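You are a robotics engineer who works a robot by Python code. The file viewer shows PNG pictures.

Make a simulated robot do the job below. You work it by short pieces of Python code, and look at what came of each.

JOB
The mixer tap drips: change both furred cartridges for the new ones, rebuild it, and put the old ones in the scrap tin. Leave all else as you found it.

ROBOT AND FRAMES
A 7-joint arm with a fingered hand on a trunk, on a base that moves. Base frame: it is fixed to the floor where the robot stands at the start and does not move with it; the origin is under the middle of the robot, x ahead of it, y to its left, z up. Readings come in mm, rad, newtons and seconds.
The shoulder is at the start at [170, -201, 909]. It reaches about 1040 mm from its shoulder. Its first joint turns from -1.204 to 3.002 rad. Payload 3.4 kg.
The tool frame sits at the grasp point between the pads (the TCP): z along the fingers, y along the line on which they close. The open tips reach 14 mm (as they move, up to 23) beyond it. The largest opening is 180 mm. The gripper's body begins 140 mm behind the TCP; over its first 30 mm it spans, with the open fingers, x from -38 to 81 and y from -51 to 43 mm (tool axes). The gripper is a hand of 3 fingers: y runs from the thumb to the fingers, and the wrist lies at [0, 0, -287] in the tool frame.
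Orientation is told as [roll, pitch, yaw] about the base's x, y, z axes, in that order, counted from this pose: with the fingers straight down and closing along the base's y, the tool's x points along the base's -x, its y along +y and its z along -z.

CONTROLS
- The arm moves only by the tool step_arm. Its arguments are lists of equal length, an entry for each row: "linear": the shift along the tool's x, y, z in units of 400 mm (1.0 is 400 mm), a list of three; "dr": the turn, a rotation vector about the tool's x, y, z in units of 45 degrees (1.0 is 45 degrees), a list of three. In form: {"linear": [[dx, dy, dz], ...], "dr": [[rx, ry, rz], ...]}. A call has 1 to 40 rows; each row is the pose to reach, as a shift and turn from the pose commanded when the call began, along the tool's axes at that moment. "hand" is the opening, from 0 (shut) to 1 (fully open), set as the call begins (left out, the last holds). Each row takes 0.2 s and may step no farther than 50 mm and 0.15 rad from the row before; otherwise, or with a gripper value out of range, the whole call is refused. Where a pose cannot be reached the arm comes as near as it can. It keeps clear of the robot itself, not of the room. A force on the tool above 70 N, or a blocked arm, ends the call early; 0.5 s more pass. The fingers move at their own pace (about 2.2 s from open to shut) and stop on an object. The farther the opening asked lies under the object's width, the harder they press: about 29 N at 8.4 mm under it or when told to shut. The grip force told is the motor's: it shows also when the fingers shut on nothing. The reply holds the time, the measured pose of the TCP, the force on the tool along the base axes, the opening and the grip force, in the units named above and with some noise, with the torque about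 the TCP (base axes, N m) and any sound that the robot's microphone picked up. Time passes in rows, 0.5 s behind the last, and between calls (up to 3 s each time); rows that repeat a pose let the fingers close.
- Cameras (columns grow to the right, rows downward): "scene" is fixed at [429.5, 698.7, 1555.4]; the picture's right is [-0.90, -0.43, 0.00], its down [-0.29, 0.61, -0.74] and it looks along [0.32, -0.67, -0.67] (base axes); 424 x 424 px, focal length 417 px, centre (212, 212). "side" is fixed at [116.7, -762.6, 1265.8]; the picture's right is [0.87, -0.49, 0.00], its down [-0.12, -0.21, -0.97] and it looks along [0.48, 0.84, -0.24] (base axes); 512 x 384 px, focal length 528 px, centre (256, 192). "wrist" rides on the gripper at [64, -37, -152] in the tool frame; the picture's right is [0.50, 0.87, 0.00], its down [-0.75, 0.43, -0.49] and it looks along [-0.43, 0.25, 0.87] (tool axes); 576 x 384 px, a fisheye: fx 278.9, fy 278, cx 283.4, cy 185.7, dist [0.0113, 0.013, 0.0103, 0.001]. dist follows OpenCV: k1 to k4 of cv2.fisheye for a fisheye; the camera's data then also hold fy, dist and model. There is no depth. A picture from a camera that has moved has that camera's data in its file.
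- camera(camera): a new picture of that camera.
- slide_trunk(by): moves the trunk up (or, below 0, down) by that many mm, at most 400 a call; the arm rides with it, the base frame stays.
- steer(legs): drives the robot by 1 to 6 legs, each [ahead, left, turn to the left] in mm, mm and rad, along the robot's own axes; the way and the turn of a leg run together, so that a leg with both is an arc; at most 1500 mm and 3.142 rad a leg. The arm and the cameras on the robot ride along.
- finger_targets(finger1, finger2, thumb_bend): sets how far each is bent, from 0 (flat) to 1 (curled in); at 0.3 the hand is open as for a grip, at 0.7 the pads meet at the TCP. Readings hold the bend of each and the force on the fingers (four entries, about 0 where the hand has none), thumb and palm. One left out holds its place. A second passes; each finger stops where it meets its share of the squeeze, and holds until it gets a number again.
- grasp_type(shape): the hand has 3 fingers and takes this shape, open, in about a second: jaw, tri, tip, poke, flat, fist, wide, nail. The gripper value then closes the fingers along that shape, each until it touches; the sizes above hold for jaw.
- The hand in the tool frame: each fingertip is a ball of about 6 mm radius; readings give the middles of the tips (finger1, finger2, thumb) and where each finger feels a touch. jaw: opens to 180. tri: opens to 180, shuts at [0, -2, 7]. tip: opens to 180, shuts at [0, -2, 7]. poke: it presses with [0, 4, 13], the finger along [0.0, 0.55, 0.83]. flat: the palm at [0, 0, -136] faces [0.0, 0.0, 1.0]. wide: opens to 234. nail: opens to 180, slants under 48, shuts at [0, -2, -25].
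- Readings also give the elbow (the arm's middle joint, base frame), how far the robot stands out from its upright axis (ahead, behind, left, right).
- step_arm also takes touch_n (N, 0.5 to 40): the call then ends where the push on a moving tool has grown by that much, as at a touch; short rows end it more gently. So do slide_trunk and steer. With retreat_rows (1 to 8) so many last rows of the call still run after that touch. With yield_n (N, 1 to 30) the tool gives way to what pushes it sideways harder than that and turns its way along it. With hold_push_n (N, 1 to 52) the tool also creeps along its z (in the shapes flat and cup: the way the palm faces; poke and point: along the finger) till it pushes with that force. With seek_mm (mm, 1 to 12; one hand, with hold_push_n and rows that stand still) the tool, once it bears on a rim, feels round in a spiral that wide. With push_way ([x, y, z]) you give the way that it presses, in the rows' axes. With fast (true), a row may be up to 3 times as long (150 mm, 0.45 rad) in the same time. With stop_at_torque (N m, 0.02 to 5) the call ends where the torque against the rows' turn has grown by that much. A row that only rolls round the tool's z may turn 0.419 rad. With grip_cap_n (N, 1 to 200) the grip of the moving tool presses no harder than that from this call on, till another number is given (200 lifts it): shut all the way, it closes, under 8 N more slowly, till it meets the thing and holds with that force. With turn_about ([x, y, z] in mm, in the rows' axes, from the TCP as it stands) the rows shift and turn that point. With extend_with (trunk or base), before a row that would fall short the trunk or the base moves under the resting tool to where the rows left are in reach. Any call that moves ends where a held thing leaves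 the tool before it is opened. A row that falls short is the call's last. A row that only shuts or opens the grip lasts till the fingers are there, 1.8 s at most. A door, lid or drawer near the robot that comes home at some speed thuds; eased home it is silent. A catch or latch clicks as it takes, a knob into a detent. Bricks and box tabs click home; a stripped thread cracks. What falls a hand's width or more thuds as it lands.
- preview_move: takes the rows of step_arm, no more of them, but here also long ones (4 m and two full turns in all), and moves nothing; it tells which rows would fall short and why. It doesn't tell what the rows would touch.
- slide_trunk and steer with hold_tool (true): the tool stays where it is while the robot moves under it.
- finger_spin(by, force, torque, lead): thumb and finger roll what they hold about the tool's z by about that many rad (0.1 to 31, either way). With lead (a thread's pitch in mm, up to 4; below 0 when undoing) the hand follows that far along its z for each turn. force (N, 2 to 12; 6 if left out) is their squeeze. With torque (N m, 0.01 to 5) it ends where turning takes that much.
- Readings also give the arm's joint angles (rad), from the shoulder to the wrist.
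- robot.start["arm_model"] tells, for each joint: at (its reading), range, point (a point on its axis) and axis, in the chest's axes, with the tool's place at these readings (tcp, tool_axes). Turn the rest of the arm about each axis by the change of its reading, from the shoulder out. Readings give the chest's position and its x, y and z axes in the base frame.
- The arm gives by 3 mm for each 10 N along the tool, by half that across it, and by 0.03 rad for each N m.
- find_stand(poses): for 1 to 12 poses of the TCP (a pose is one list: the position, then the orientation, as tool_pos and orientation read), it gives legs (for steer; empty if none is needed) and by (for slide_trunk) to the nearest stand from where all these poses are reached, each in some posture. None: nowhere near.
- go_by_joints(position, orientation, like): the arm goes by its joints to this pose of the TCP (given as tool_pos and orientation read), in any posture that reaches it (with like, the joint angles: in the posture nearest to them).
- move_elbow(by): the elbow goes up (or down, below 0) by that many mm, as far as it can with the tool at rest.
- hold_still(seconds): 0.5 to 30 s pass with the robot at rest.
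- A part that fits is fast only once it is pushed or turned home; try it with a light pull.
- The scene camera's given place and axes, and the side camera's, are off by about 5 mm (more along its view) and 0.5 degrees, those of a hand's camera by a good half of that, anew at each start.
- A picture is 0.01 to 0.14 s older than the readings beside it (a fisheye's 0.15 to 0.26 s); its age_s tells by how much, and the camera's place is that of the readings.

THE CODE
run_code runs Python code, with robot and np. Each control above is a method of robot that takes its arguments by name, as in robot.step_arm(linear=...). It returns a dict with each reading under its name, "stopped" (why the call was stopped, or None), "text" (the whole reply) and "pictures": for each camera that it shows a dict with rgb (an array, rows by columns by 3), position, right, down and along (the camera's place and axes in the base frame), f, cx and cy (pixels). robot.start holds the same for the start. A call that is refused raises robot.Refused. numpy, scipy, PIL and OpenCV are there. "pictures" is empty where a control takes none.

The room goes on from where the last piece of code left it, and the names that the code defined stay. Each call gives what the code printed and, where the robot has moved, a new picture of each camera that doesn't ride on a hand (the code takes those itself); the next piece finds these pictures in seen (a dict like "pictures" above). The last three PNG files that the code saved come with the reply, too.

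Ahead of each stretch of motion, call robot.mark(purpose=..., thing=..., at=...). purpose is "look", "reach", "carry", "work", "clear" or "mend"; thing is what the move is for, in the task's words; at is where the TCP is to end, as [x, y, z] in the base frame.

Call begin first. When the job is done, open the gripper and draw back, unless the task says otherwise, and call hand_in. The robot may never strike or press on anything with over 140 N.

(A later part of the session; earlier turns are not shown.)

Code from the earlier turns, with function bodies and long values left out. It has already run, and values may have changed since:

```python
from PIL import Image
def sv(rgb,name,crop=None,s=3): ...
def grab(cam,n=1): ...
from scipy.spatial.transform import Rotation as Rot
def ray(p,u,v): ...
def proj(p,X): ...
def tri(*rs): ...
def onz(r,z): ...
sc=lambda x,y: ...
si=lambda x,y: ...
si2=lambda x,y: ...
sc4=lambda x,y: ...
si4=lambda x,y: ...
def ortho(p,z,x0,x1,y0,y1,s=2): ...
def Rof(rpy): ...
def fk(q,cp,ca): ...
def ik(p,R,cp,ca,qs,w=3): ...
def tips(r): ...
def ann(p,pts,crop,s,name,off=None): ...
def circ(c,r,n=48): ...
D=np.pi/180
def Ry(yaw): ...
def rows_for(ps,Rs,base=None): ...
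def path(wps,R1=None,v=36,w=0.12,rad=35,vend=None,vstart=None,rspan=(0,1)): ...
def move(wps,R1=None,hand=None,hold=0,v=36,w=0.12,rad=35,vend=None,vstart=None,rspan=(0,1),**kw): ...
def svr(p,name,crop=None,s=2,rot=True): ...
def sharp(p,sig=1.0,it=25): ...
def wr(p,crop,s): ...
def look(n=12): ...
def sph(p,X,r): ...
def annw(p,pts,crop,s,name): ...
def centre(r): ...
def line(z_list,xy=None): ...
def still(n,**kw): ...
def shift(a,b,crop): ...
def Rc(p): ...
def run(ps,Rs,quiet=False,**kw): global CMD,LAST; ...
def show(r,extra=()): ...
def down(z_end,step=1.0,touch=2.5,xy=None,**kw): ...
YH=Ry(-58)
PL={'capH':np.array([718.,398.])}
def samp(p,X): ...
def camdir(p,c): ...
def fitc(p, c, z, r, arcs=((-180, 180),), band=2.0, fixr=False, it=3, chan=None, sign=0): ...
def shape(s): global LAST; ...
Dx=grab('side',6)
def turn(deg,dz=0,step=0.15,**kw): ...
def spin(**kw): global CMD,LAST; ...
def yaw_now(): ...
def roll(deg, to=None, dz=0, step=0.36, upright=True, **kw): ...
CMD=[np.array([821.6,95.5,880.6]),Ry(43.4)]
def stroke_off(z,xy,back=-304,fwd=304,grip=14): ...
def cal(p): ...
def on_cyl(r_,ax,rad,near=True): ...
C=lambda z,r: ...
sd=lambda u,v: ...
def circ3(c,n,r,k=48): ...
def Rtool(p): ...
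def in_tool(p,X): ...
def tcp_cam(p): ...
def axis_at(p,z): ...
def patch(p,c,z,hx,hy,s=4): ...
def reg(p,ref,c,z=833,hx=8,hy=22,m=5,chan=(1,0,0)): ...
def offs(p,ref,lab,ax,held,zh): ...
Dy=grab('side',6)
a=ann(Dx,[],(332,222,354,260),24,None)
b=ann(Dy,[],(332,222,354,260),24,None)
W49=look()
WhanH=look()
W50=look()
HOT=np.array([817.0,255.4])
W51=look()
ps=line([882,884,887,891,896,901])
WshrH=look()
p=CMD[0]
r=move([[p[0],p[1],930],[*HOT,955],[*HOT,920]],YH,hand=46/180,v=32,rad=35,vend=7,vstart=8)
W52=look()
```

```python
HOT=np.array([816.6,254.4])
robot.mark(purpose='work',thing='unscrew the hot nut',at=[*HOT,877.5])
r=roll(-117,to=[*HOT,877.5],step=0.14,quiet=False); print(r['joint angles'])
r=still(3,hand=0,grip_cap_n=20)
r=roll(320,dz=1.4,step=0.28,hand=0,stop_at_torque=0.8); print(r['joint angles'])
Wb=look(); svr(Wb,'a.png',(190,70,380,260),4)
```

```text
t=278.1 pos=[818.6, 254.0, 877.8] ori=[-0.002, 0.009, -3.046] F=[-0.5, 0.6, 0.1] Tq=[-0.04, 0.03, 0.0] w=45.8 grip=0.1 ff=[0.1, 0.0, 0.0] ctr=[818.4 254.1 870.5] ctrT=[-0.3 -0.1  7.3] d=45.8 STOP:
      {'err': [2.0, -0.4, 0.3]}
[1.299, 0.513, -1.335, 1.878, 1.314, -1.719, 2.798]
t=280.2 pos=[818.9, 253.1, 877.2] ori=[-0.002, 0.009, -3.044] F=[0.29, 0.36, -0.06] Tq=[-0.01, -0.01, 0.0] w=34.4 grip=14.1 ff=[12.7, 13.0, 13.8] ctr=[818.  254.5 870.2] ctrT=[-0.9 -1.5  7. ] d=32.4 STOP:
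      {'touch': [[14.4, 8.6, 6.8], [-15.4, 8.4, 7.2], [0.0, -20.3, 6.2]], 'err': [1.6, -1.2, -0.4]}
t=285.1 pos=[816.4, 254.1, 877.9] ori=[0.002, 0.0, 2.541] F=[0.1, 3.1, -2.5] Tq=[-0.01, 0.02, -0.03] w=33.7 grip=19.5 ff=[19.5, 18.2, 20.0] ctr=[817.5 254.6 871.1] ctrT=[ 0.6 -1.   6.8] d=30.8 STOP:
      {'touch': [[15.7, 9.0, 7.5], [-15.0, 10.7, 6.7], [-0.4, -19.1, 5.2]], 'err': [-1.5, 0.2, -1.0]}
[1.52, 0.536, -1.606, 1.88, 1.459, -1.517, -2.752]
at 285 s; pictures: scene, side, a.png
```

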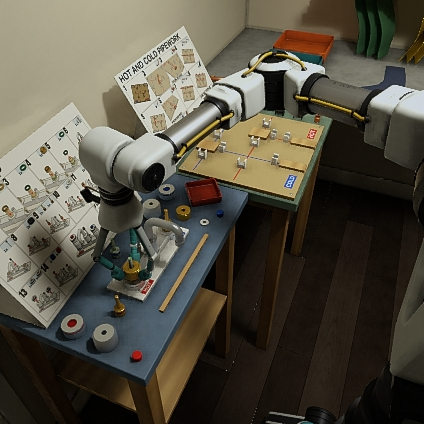

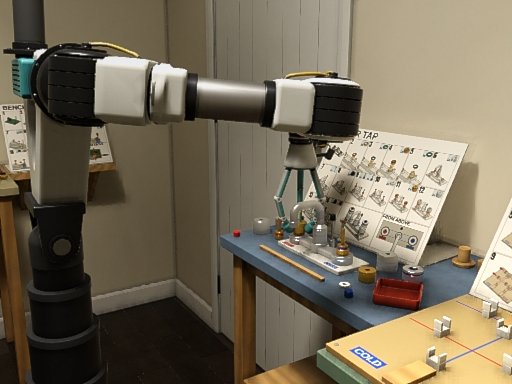

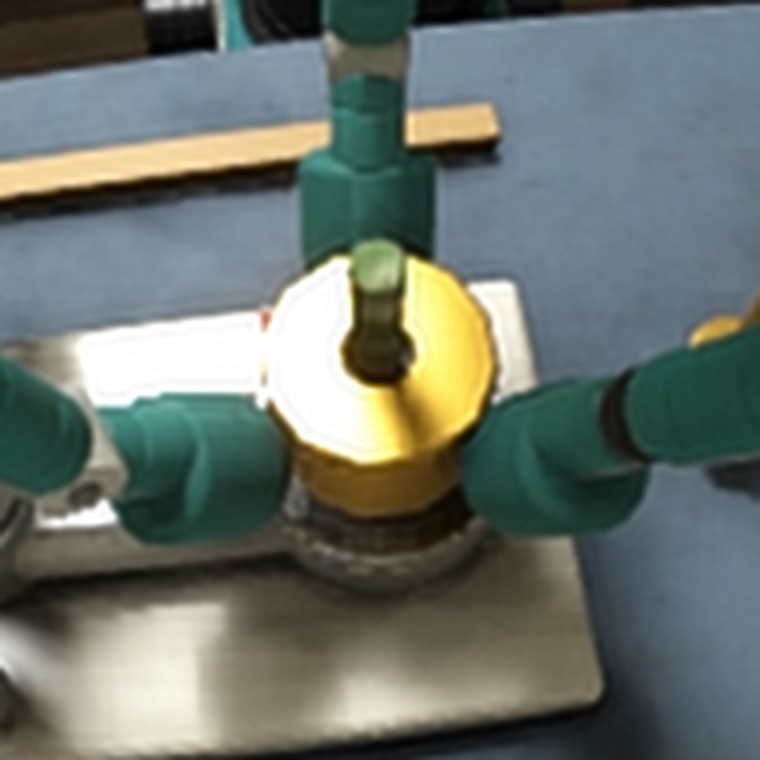

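```python
HOT=np.array([817.3,254.5])
for k in (1,2,3):
    r=still(1,hand=44/180,quiet=True)
    r=roll(-320,to=[*HOT,877.5+1.35*k],hand=44/180,quiet=True)
    r=still(3,hand=0,grip_cap_n=14)
    r=roll(320,dz=1.4+(0.7 if k==3 else 0),step=0.3,hand=0,stop_at_torque=0.6)
    assert r['stopped'] is None
r=run(line([CMD[0][2]+d for d in (1,2,3,4.5,6)]),[CMD[1]]*5,touch_n=5)
Wb=look(); svr(Wb,'a.png',(190,70,380,260),4)
```

```text
t=292.2 pos=[817.2, 254.6, 878.5] ori=[0.0, 0.004, -3.044] F=[-0.27, 0.29, 0.36] Tq=[-0.02, -0.01, 0.0] w=32.8 grip=9.7 ff=[8.4, 9.3, 9.5] ctr=[817.2 254.5 871.5] ctrT=[-0.1  0.1  7. ] d=31.5 STOP:
      {'touch': [[16.4, 8.5, 6.8], [-15.4, 9.1, 7.1], [-0.2, -18.7, 7.0]], 'err': [-0.1, 0.1, -0.9]}
t=296.9 pos=[816.9, 255.0, 880.3] ori=[-0.002, -0.003, 2.542] F=[-1.7, 1.1, -0.3] Tq=[0.0, 0.04, -0.05] w=33.6 grip=13.6 ff=[13.3, 13.7, 13.5] ctr=[817.1 254.8 874.1] ctrT=[0.3 0.1 6.2] d=29.7 STOP:
      {'touch': [[16.4, 9.2, 6.4], [-14.9, 8.9, 6.6], [-0.5, -18.5, 5.8]], 'err': [-0.4, 0.5, -0.2]}
t=304.2 pos=[818.8, 254.3, 879.5] ori=[0.001, 0.004, -3.044] F=[-0.24, 0.63, 0.01] Tq=[-0.04, -0.01, -0.01] w=33.3 grip=9.7 ff=[7.3, 9.4, 10.0] ctr=[817.7 254.1 872.6] ctrT=[-1.2  0.1  6.9] d=33.0 STOP:
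      {'touch': [[15.2, 8.8, 7.1], [-17.0, 8.5, 6.8], [-1.3, -19.0, 6.7]], 'err': [1.0, -0.1, -0.4]}
t=309.0 pos=[817.2, 254.1, 881.6] ori=[0.0, 0.002, 2.54] F=[-0.5, -4.0, 0.4] Tq=[0.0, -0.02, -0.05] w=32.4 grip=13.0 ff=[10.2, 9.8, 9.1] ctr=[816.3 254.7 874.8] ctrT=[-1.1  0.   6.8] d=32.9 STOP:
      {'touch': [[14.7, 8.2, 6.5], [-15.9, 10.3, 6.8], [-0.7, -17.2, 7.3]], 'err': [-0.9, -0.3, 0.4]}
t=316.4 pos=[816.8, 254.2, 881.5] ori=[0.003, 0.003, -3.045] F=[-0.45, -0.14, 0.09] Tq=[-0.01, -0.01, 0.02] w=33.3 grip=12.0 ff=[10.1, 11.0, 10.4] ctr=[817.7 255.4 874.8] ctrT=[ 1.  -1.1  6.7] d=31.0 STOP:
      {'touch': [[16.9, 9.7, 7.0], [-15.2, 8.2, 6.5], [1.4, -18.6, 7.2]], 'err': [-0.4, -0.2, -0.2]}
t=321.2 pos=[815.6, 254.1, 884.8] ori=[-0.004, 0.003, 2.541] F=[0.3, 1.3, -1.9] Tq=[0.04, 0.05, 0.02] w=32.6 grip=14.4 ff=[13.4, 13.1, 13.2] ctr=[816.9 253.9 878.4] ctrT=[ 1.2 -0.6  6.4] d=30.9 STOP:
      {'touch': [[16.4, 9.9, 6.2], [-15.5, 8.5, 7.1], [0.9, -18.2, 6.7]], 'err': [-1.5, -0.2, 1.1]}
t=322.8 pos=[816.1, 254.1, 891.0] ori=[-0.004, 0.003, 2.54] F=[0.9, 1.2, -0.8] Tq=[0.04, 0.03, 0.01] w=32.6 grip=13.9 ff=[13.8, 13.6, 12.5] ctr=[817.  253.3 884.4] ctrT=[1.2 0.2 6.6] d=30.0 STOP:
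      {'touch': [[16.4, 10.9, 7.8], [-14.9, 8.8, 7.5], [0.0, -18.3, 5.9]], 'err': [-0.5, -0.2, 0.9]}
at 323 s; pictures: scene, side, a.png
```

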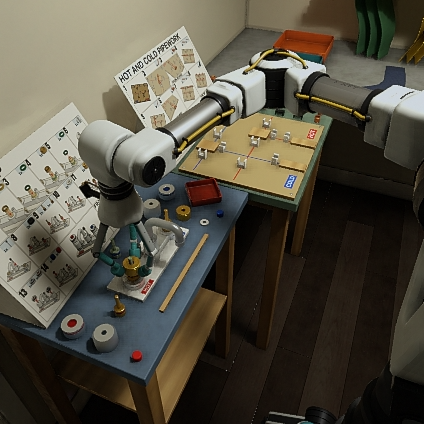

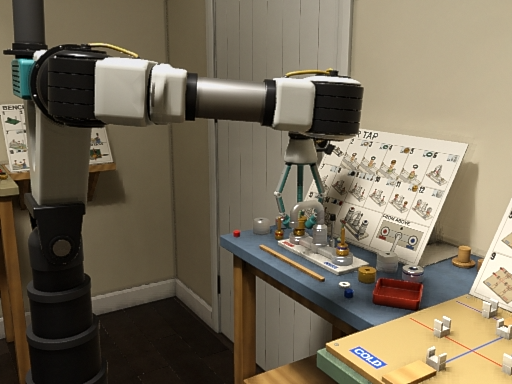

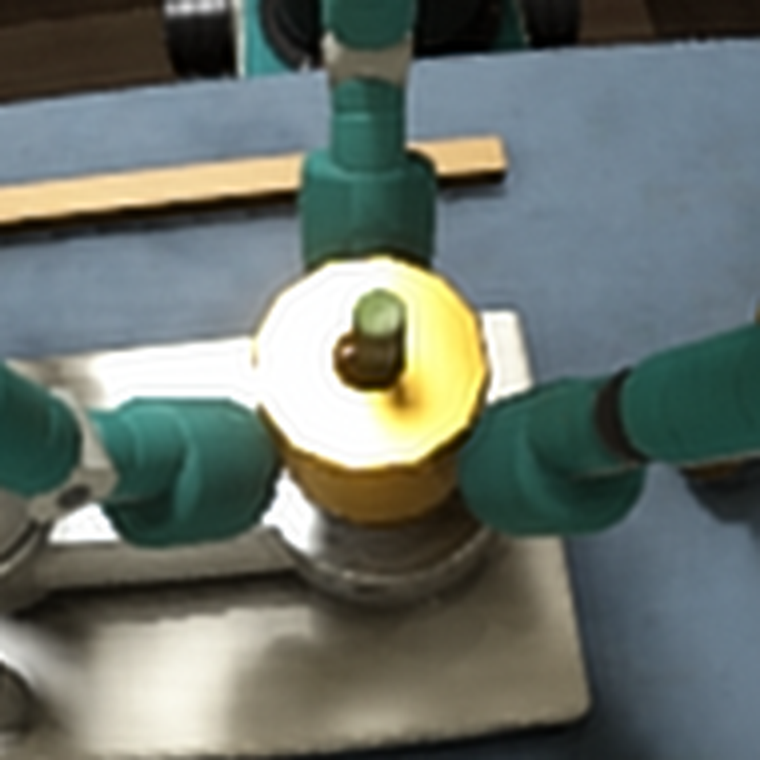

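```python
robot.mark(purpose='carry',thing='hot retaining nut',at=[871,326,840])
p=CMD[0]+[0,0.9,0]
r=move([[p[0],p[1],897],[p[0],p[1],938]],v=14,vstart=6,vend=10,rad=3)
# turn 203 degrees clockwise while crossing
R1=Rot.from_euler('z',-150*D).as_matrix()@CMD[1]
r=move([[p[0],p[1],955],[858,310,955]],R1,v=30,w=0.145,rad=20,vstart=10,vend=10,quiet=True)
r=move([[871,326,945],[871,326,848]],YH,v=26,w=0.145,rad=15,vend=5,vstart=8,rspan=(0,0.45))
r=down(833,touch=2.0)
PL['nutH_cmd']=CMD[0].copy()
assert r['stopped'] and abs(r['tool_pos'][2]-839.5)<3.5 and r['width']>28
robot.mark(purpose='clear',thing='hot retaining nut',at=[871,326,840])
r=still(2,hand=44/180)
WnutH=look(); svr(WnutH,'b.png',s=2)
```

```text
t=324.2 pos=[818.7, 252.8, 940.3] ori=[-0.004, 0.003, 2.54] F=[-0.6, 0.1, -1.7] Tq=[-0.02, 0.01, -0.01] w=32.8 grip=13.8 ff=[13.4, 13.1, 11.7] ctr=[819.3 252.  933.6] ctrT=[0.9 0.3 6.7] d=30.3 STOP:
      {'touch': [[15.8, 10.8, 6.7], [-15.1, 9.0, 7.3], [-0.1, -17.7, 6.0]], 'err': [2.3, -2.3, 2.3]}
t=332.3 pos=[870.7, 326.5, 847.0] ori=[0.006, 0.0, -1.003] F=[0.0, -0.4, -1.0] Tq=[-0.01, -0.02, 0.01] w=33.3 grip=14.0 ff=[13.5, 13.2, 11.1] ctr=[870.  327.2 840.4] ctrT=[ 0.9 -0.3  6.6] d=30.9 STOP:
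      {'touch': [[15.9, 10.4, 6.7], [-14.3, 9.7, 7.3], [0.2, -18.7, 5.9]], 'err': [-0.3, 0.5, -1.0]}
t=335.3 pos=[870.9, 326.4, 839.4] ori=[0.008, -0.002, -1.006] F=[-0.2, 0.2, 2.0] Tq=[-0.02, -0.03, -0.01] w=33.3 grip=13.4 ff=[13.8, 13.4, 11.2] ctr=[870.2 327.1 832.8] ctrT=[ 0.9 -0.3  6.6] d=30.9 STOP:stopped in row 13: the force on the tool changed by as much as was asked; the commanded pose now lies on the r
      {'touch': [[16.2, 11.8, 6.7], [-14.1, 9.7, 7.1], [-0.7, -18.1, 6.3]], 'err': [0.0, 0.2, 6.4]}
t=336.9 pos=[871.3, 326.3, 839.4] ori=[0.008, -0.002, -1.006] F=[0.01, 0.04, 0.44] Tq=[0.0, 0.02, -0.02] w=43.6 grip=0.0 ff=[0.1, 0.0, 0.0] ctr=[871.5 325.7 831.8] ctrT=[-0.6 -0.2  7.6] d=45.7 STOP:
      {'err': [0.4, 0.1, 0.6]}
at 337 s; pictures: scene, side, b.png
```

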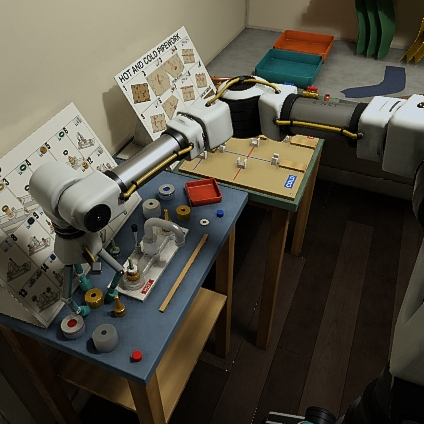

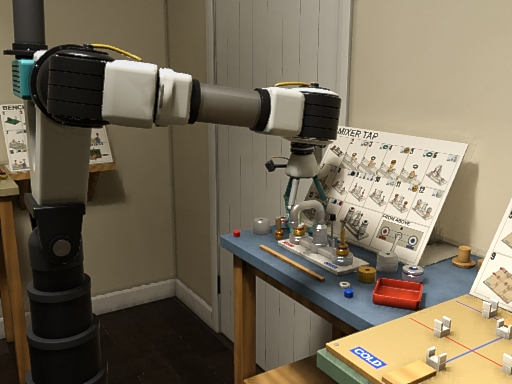

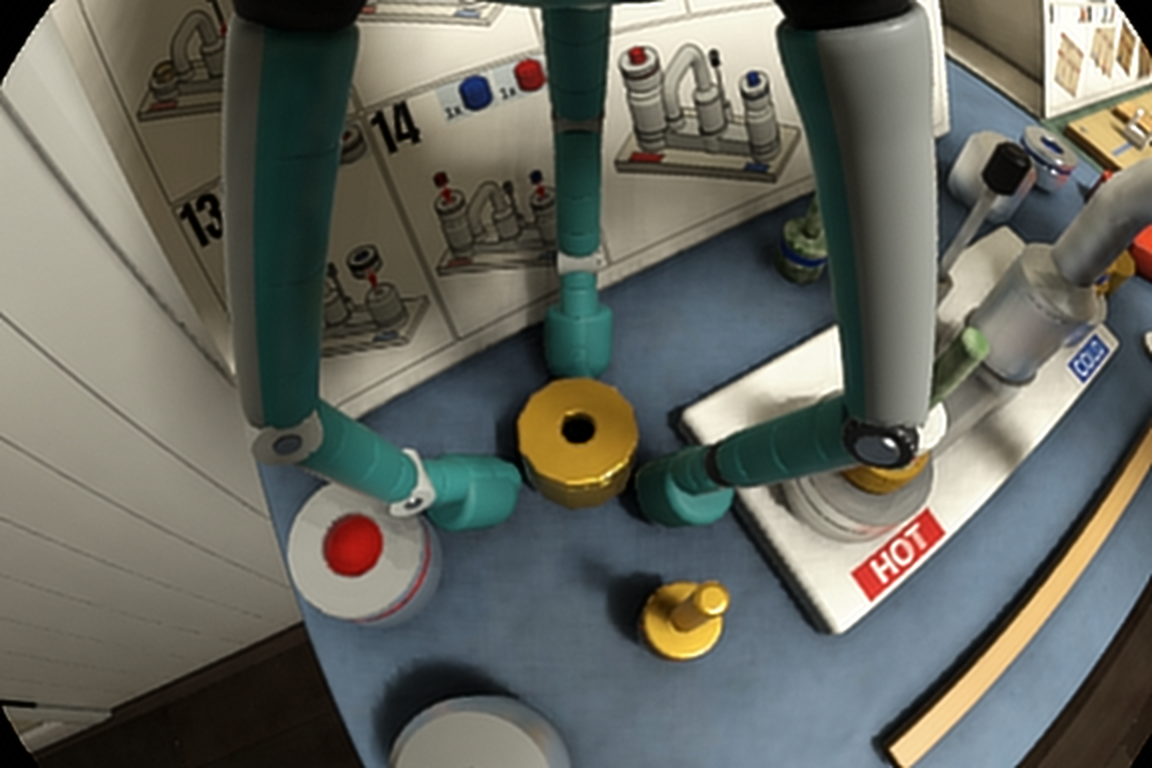

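```python
HOT=np.array([817.2,254.6]); AXH=np.array([816.0,255.3])
robot.mark(purpose='reach',thing='hot washer',at=[*HOT,884.3])
p=CMD[0]
r=move([[p[0],p[1],925],[*HOT,955],[*HOT,915],[*HOT,884.6]],YH,hand=32/180,v=30,rad=35,vend=3,vstart=8)
W60=look(); svr(W60,'a.png',(210,90,360,230),7)
p=cal(W60)
print('washer',fitc(p,AXH,877.3,10.6,((-110,-30),(30,110)),band=2.5),'stem',fitc(p,AXH,909.5,3.4,((-90,90),),band=2.5),tcp_cam(W60))
```

```text
t=339.5 pos=[816.4, 254.1, 885.3] ori=[0.006, 0.0, -1.007] F=[0.5, -0.1, 0.8] Tq=[-0.01, 0.04, 0.0] w=32.1 grip=0.0 ff=[0.0, 0.0, 0.0] ctr=[816.5 254.  878.6] ctrT=[-0.1 -0.   6.7] d=32.7 STOP:
      {'err': [-0.8, -0.5, 0.7]}
washer (array([815.68, 255.12]), 10.6, 0.06, 39) stem (array([815.6 , 255.42]), 3.12, 0.05, 45) [815.17 255.22 884.69]
at 340 s; pictures: scene, side, a.png
```

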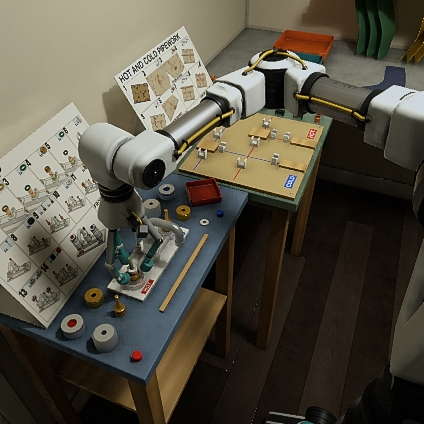

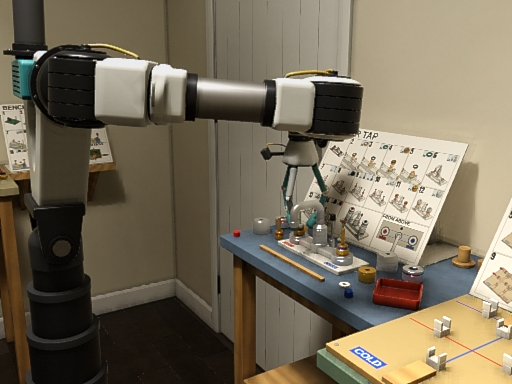

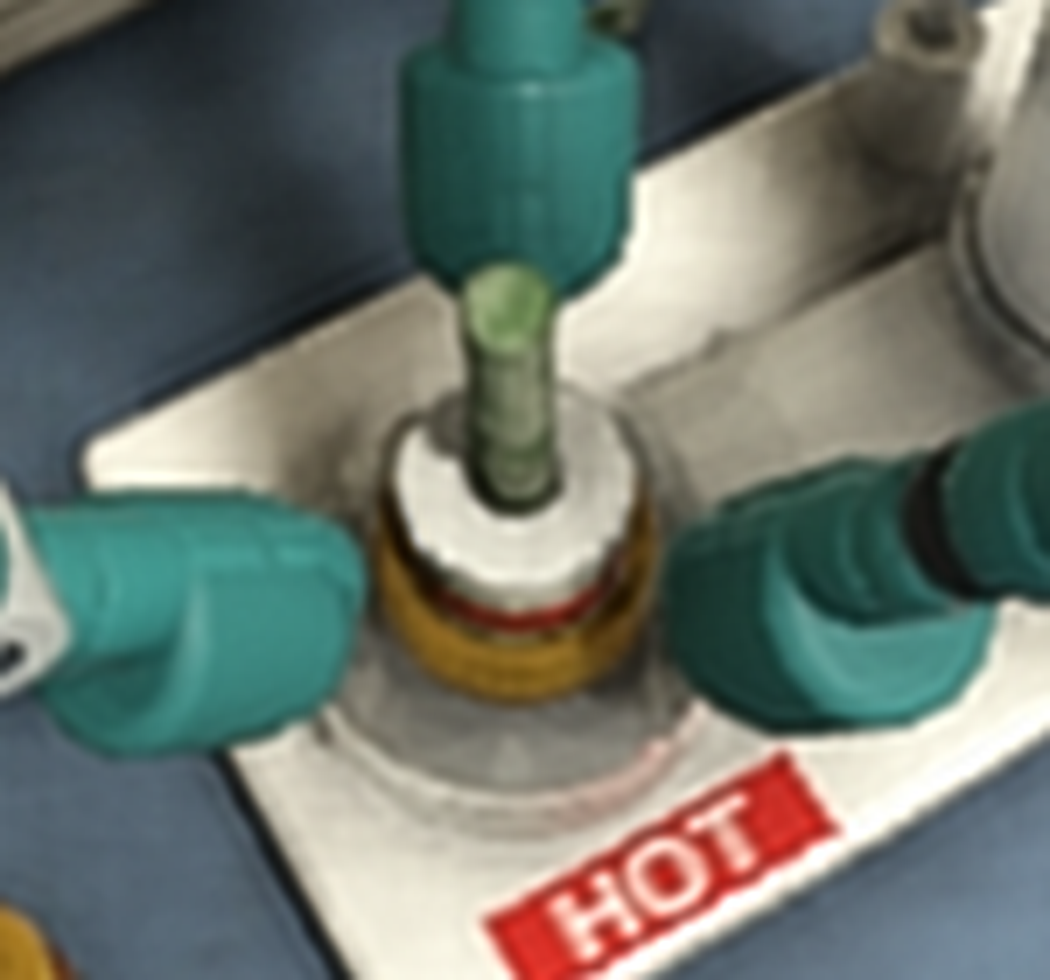

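```python
z=CMD[0][2]-1.6
r=run(line([z]*7),[CMD[1]]*7,hand=0,grip_cap_n=6)
robot.mark(purpose='work',thing='lift the hot washer off the spindle',at=[*HOT,897])
z=CMD[0][2]; r=run(line([z+1.5,z+3,z+5,z+8,z+12]),[CMD[1]]*5,hand=0,touch_n=10)
W62=look(); svr(W62,'b.png',(220,110,350,230),6)
```

```text
t=341.0 pos=[816.8, 255.2, 883.3] ori=[0.007, 0.0, -1.005] F=[-0.11, 0.14, 0.61] Tq=[0.01, -0.02, 0.02] w=19.5 grip=6.2 ff=[5.7, 5.8, 4.4] ctr=[818.2 256.  876.3] ctrT=[-0.   1.6  7. ] d=18.3 STOP:
      {'touch': [[9.4, 6.4, 6.9], [-10.1, 6.3, 7.3], [-0.7, -10.3, 7.1]], 'err': [-0.1, 0.8, 0.1]}
t=342.6 pos=[817.5, 254.7, 893.5] ori=[0.007, 0.0, -1.005] F=[0.4, -0.2, -0.5] Tq=[0.02, -0.01, 0.0] w=19.8 grip=5.5 ff=[5.6, 5.4, 4.6] ctr=[818.6 254.  886.8] ctrT=[-1.1  0.5  6.7] d=18.1 STOP:
      {'touch': [[7.8, 6.4, 7.1], [-9.6, 6.2, 6.9], [-0.4, -9.9, 7.1]], 'err': [0.6, 0.0, -1.8]}
at 343 s; pictures: scene, side, b.png
```

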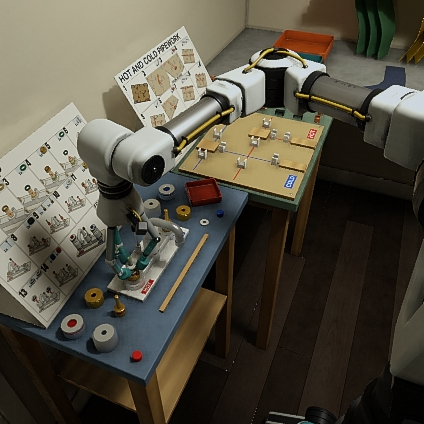

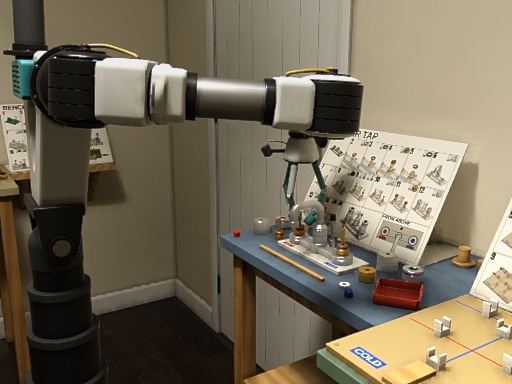

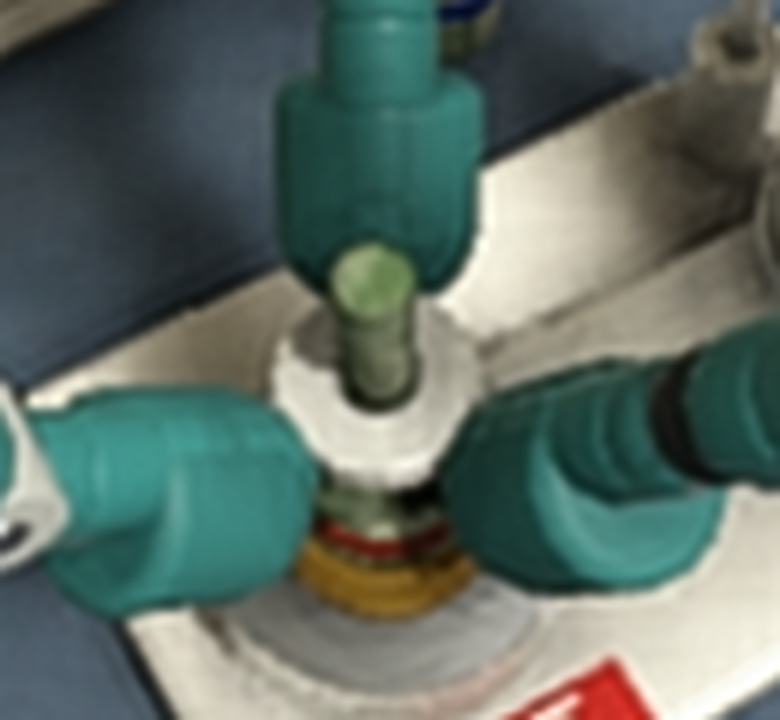

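```python
robot.mark(purpose='carry',thing='hot washer',at=[737,336,834.5])
p=CMD[0]
r=move([[p[0],p[1],948],[737,336,930],[737,336,841]],YH,v=22,rad=20,vend=5,vstart=6)
r=down(829,touch=1.8)
PL['wasH_cmd']=CMD[0].copy()
assert r['stopped'] and abs(r['tool_pos'][2]-835)<3.5 and r['width']>15
robot.mark(purpose='clear',thing='hot washer',at=[737,336,835])
r=still(2,hand=28/180)
WwasH=look(); svr(WwasH,'b.png',(170,60,400,280),3)
robot.mark(purpose='reach',thing='old hot cartridge',at=[*HOT,878.5])
p=CMD[0]
r=move([[p[0],p[1],925],[*HOT,955],[*HOT,915],[*HOT,879]],YH,hand=34/180,v=30,rad=30,vend=3,vstart=8)
W63=look(); svr(W63,'a.png',(210,90,360,230),7)
p=cal(W63)
print('body',fitc(p,AXH,873.5,10.6,((-110,-30),(30,110),(140,220)),band=2.5),'stem',fitc(p,AXH,909.5,3.4,((-90,90),),band=2.5),tcp_cam(W63))
```

```text
t=345.7 pos=[737.5, 334.7, 839.6] ori=[0.007, 0.0, -1.005] F=[0.6, -0.3, -0.2] Tq=[0.01, -0.02, 0.0] w=19.4 grip=3.9 ff=[3.7, 3.9, 2.9] ctr=[738.1 335.6 832.8] ctrT=[0.4 1.  6.8] d=18.1 STOP:
      {'touch': [[9.4, 5.9, 7.6], [-10.4, 5.3, 7.0], [1.3, -11.5, 6.6]], 'err': [0.5, -1.3, -1.4]}
t=348.1 pos=[736.6, 334.7, 834.1] ori=[0.007, 0.0, -1.005] F=[0.0, -0.3, -0.3] Tq=[0.03, 0.02, -0.03] w=19.4 grip=5.2 ff=[4.6, 4.6, 4.4] ctr=[737.2 334.8 827.3] ctrT=[-0.3  0.5  6.8] d=17.3 STOP:stopped in row 9: the force on the tool changed by as much as was asked; the commanded pose now lies on the ro
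      {'touch': [[8.7, 5.2, 7.7], [-10.1, 4.7, 7.0], [0.5, -11.1, 7.1]], 'err': [-0.6, -0.8, 5.1]}
t=350.1 pos=[736.3, 334.9, 834.1] ori=[0.007, -0.002, -1.005] F=[0.08, -0.21, 0.64] Tq=[-0.04, 0.0, 0.0] w=26.9 grip=0.0 ff=[0.3, 0.7, 1.2] ctr=[736.2 333.8 826.5] ctrT=[-0.9 -0.8  7.6] d=26.8 STOP:
      {'touch': [[16.5, 7.1, 13.1], [-17.9, 7.3, 14.4], [-0.2, -20.7, 14.1]], 'err': [-0.9, -0.6, -0.1]}
t=353.1 pos=[817.9, 254.2, 877.6] ori=[0.007, -0.002, -1.005] F=[0.6, -0.2, 0.0] Tq=[0.0, -0.01, 0.01] w=35.2 grip=0.2 ff=[0.0, 0.0, 0.0] ctr=[818.5 253.5 870.5] ctrT=[-1.   0.1  7.1] d=34.8 STOP:
      {'err': [0.7, -0.4, -1.4]}
body (array([816.  , 254.13]), 10.55, 0.12, 52) stem (array([816.51, 254.16]), 3.74, 0.07, 45) [816.6  254.01 877.49]
at 353 s; pictures: scene, side, b.png, a.png
```

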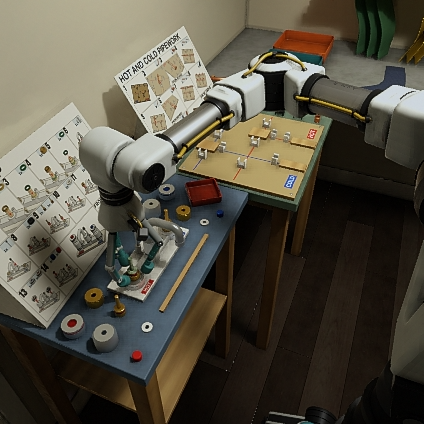

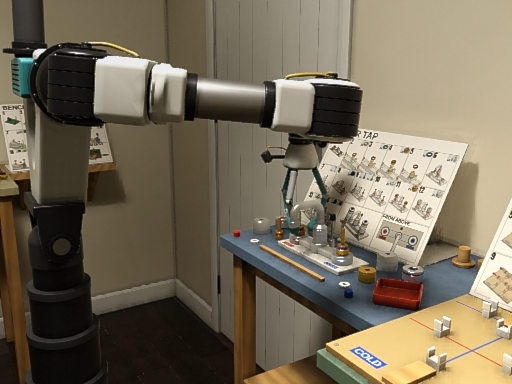

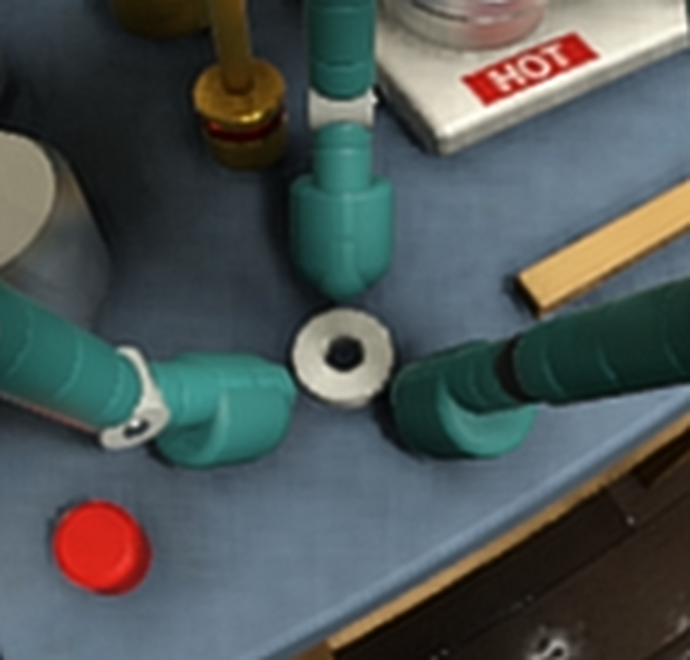

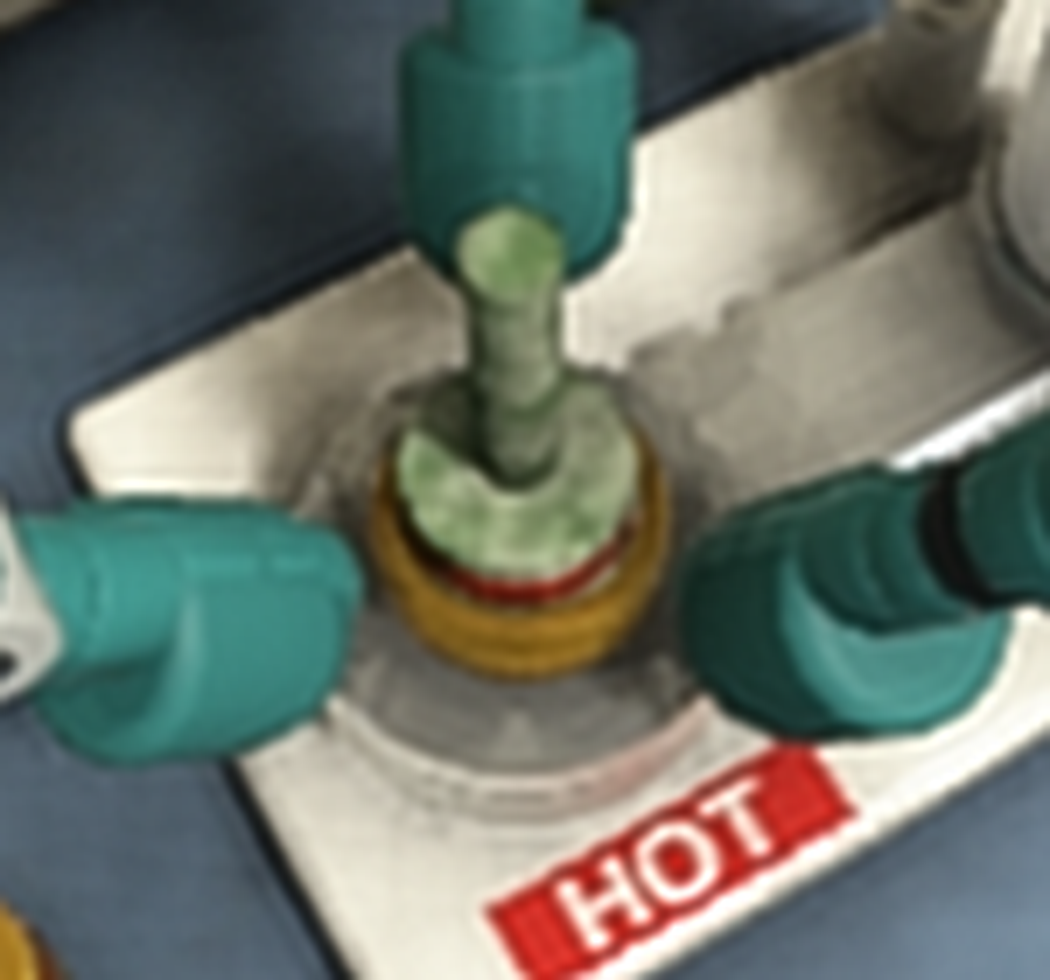

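```python
CMD[0][2]+=0.4
r=still(7,hand=0,grip_cap_n=8); print(r['fingertips'])
W64=look(); svr(W64,'a.png',(220,110,350,230),6)
assert 15<r['width']<22
robot.mark(purpose='work',thing='pull out the old hot cartridge',at=[*HOT,902])
z=CMD[0][2]; r=run(line([z+d for d in (1.5,3,5,7.5,10,13,17,23)]),[CMD[1]]*8,hand=0,touch_n=12)
W65=look(); svr(W65,'b.png',(220,100,350,230),6)
```

```text
t=355.5 pos=[817.9, 254.2, 877.5] ori=[0.007, 0.0, -1.005] F=[-0.18, -0.07, -0.01] Tq=[0.0, 0.02, 0.0] w=19.5 grip=8.3 ff=[7.0, 6.3, 7.4] ctr=[817.6 255.  870. ] ctrT=[0.8 0.1 7.5] d=17.6 STOP:
      {'touch': [[10.6, 5.4, 6.6], [-8.0, 6.0, 6.8], [-0.1, -11.2, 7.2]], 'err': [0.5, -0.3, -1.4]}
[[13.4, 7.9, 7.8], [-12.0, 7.6, 7.4], [0.1, -14.7, 7.2]]
t=357.6 pos=[817.6, 255.5, 899.5] ori=[0.007, 0.0, -1.005] F=[-0.3, -0.4, -1.0] Tq=[-0.04, 0.04, 0.03] w=18.6 grip=7.4 ff=[7.3, 6.4, 7.7] ctr=[817.1 255.7 892.3] ctrT=[ 0.4 -0.4  7.2] d=16.6 STOP:
      {'touch': [[10.3, 4.7, 7.1], [-8.7, 4.8, 7.1], [-0.2, -12.0, 6.7]], 'err': [-0.0, 1.1, -1.9]}
at 358 s; pictures: scene, side, a.png, b.png
```

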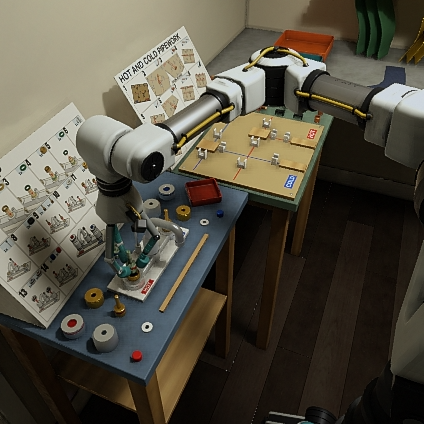

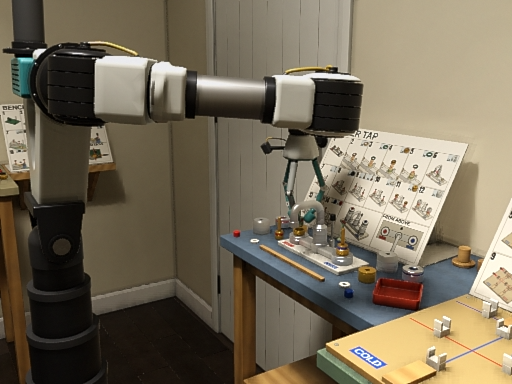

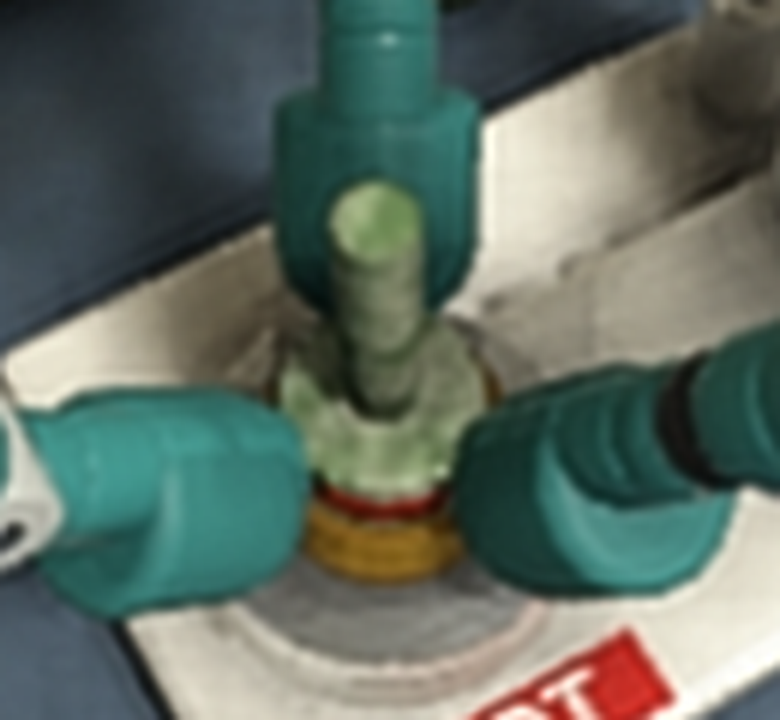

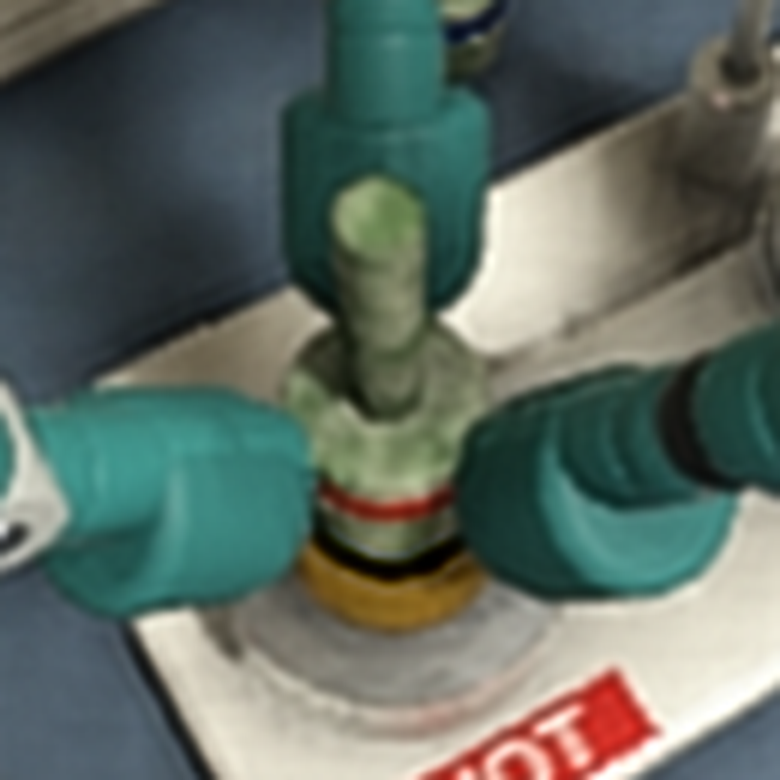

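```python
robot.mark(purpose='carry',thing='old hot cartridge',at=[898,266,845])
p=CMD[0]
r=move([[p[0],p[1],925],[898,266,920],[898,266,852]],YH,v=24,rad=25,vend=5,vstart=8)
r=down(838,touch=2.0)
PL['oldH_cmd']=CMD[0].copy()
assert r['stopped'] and abs(r['tool_pos'][2]-845)<3.5 and r['width']>15
robot.mark(purpose='clear',thing='old hot cartridge',at=[898,266,845])
r=still(2,hand=32/180)
WoldH=look(); svr(WoldH,'b.png',s=2)
for nm,pp in [('W50',W50),('WshrH',WshrH),('WnutH',WnutH),('WoldH',WoldH)]:
    print(nm,fitc(cal(pp),[805,326.5],841,10.5,((100,260),),band=2.5,it=4),fitc(cal(pp),[805,326.5],877,3.5,((-90,90),),band=2.5,chan=[1,0,-1],sign=-1))
```

```text
t=359.9 pos=[897.6, 266.2, 851.2] ori=[0.006, 0.0, -1.004] F=[0.1, -0.8, -1.1] Tq=[0.0, -0.01, 0.0] w=18.9 grip=8.4 ff=[7.7, 6.7, 8.1] ctr=[896.4 266.  843.9] ctrT=[ 0.5 -1.2  7.3] d=17.5 STOP:
      {'touch': [[9.9, 4.5, 6.3], [-8.7, 5.2, 6.7], [0.2, -11.8, 6.8]], 'err': [-0.4, 0.2, -0.8]}
t=362.9 pos=[899.3, 267.1, 844.5] ori=[0.006, 0.0, -1.005] F=[0.6, -0.1, -0.3] Tq=[-0.02, -0.04, 0.02] w=19.5 grip=8.3 ff=[7.8, 6.6, 8.3] ctr=[898.1 266.9 837.2] ctrT=[ 0.5 -1.2  7.3] d=17.5 STOP:stopped in row 13: the force on the tool changed by as much as was asked; the commanded pose now lies on the r
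      {'touch': [[10.2, 3.7, 6.8], [-7.8, 6.0, 7.3], [0.4, -11.8, 7.0]], 'err': [1.4, 1.0, 6.5]}
t=364.2 pos=[899.4, 267.0, 844.8] ori=[0.006, 0.0, -1.005] F=[0.08, -0.08, 0.03] Tq=[-0.03, 0.03, 0.0] w=32.8 grip=0.1 ff=[0.0, 0.0, 0.0] ctr=[899.2 267.1 837.6] ctrT=[ 0.2 -0.2  7.2] d=31.4 STOP:
      {'err': [1.5, 0.9, 0.2]}
W50 (array([805.85, 326.51]), 10.61, 0.01, 40) (array([806.12, 326.6 ]), 3.57, 0.03, 45)
WshrH (array([804.19, 330.63]), 10.33, 0.05, 30) (array([-5064.03,  1519.74]), 5992.9, 0.21, 13)
WnutH (array([806.96, 327.05]), 10.85, 0.09, 40) (array([806.71, 327.85]), 3.81, 0.03, 45)
WoldH (array([808.41, 321.46]), 8.22, 0.13, 15) (array([801.19, 326.92]), 2.04, 0.1, 27)
at 364 s; pictures: scene, side, b.png
```

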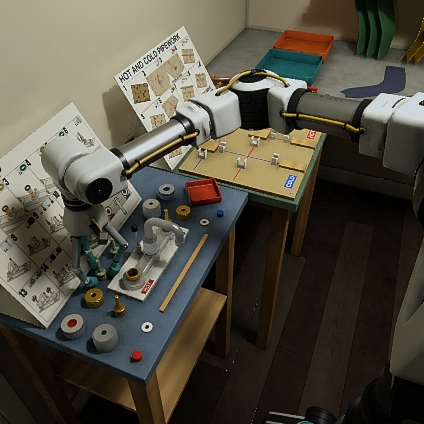

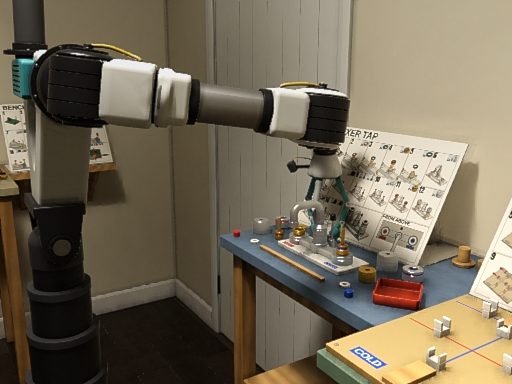

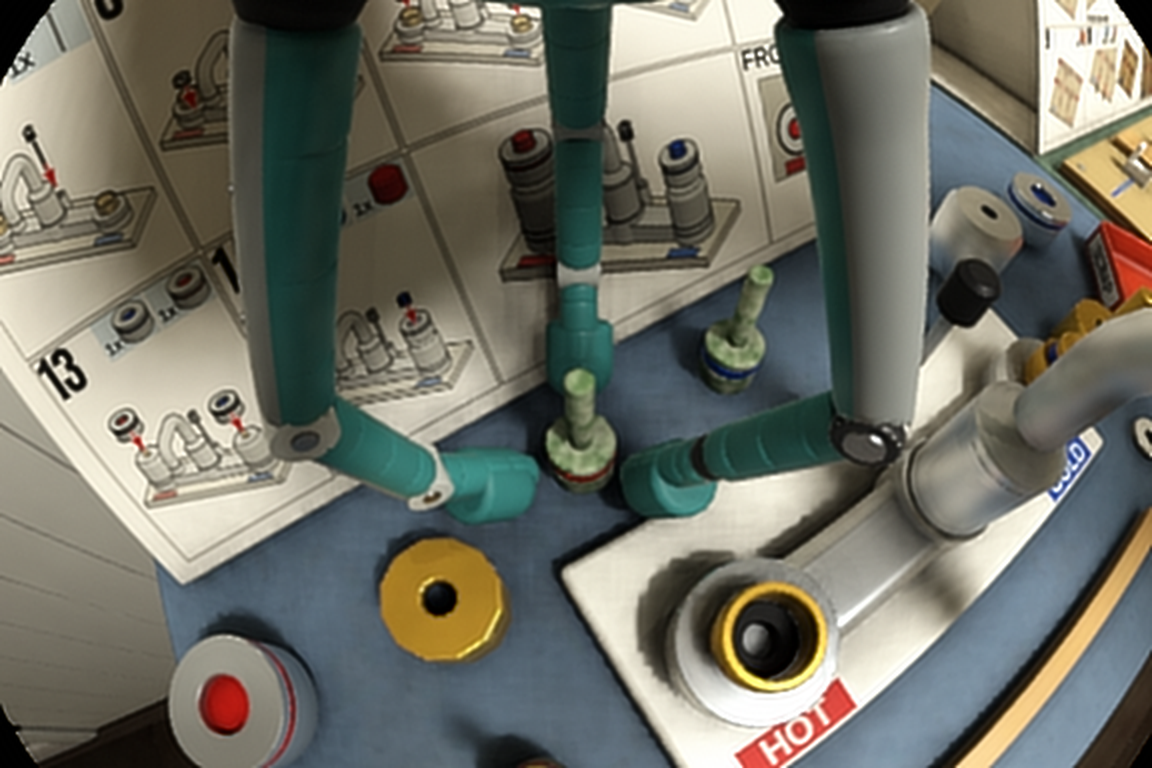

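```python
NH=np.array([806.6,326.8])
robot.mark(purpose='reach',thing='new hot cartridge',at=[*NH,845.7])
p=CMD[0]
r=move([[p[0],p[1],925],[*NH,925],[*NH,880]],YH,v=26,rad=22,vend=6,vstart=8)
W70=look(); svr(W70,'a.png',(210,70,360,230),5)
p=cal(W70); f=fitc(p,NH,841,10.5,((30,330),),band=2.5,chan=[1,0,-1]); d=f[0]-tcp_cam(W70)[:2]; print(f,fitc(p,NH,877,3.4,((-90,90),),band=2.5,chan=[1,0,-1]),d)
assert np.linalg.norm(d)<4 and abs(f[1]-10.5)<0.6
tgt=CMD[0][:2]+d
r=move([[*tgt,868],[*tgt,845.7]],v=9,rad=8,vend=2.5,vstart=4)
r=still(7,hand=0,grip_cap_n=8); print(r['fingertips'])
W71=look(); svr(W71,'b.png',(220,110,350,230),6)
```

```text
t=366.9 pos=[806.4, 324.8, 879.4] ori=[0.006, -0.002, -1.005] F=[0.0, 0.3, 0.2] Tq=[0.0, 0.0, 0.02] w=32.9 grip=0.1 ff=[0.0, 0.0, 0.1] ctr=[806.2 324.9 872.2] ctrT=[ 0.2 -0.2  7.2] d=31.4 STOP:
      {'err': [-0.2, -2.0, -0.6]}
(array([806.19, 328.67]), 10.58, 0.14, 75) (array([806.04, 328.52]), 3.57, 0.02, 45) [0.42 3.14]
t=368.2 pos=[805.8, 330.2, 845.3] ori=[0.006, 0.0, -1.006] F=[0.3, -0.2, -0.5] Tq=[0.02, 0.0, 0.01] w=32.9 grip=0.1 ff=[0.1, 0.0, 0.0] ctr=[805.6 330.3 838.1] ctrT=[ 0.2 -0.2  7.2] d=31.4 STOP:
      {'err': [-1.1, 1.0, -0.4]}
t=370.2 pos=[806.1, 330.1, 844.9] ori=[0.006, 0.0, -1.007] F=[-0.04, 0.15, -0.14] Tq=[-0.03, 0.03, -0.01] w=20.0 grip=5.3 ff=[5.0, 5.0, 5.7] ctr=[806.1 328.8 838. ] ctrT=[-1.1 -0.7  6.9] d=17.9 STOP:
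      {'touch': [[8.3, 3.9, 6.8], [-10.3, 5.5, 7.1], [-0.1, -11.3, 7.5]], 'err': [-0.4, 0.5, -0.7]}
[[12.0, 6.5, 6.9], [-13.4, 7.7, 6.9], [0.0, -15.6, 6.8]]
at 370 s; pictures: scene, side, a.png, b.png
```

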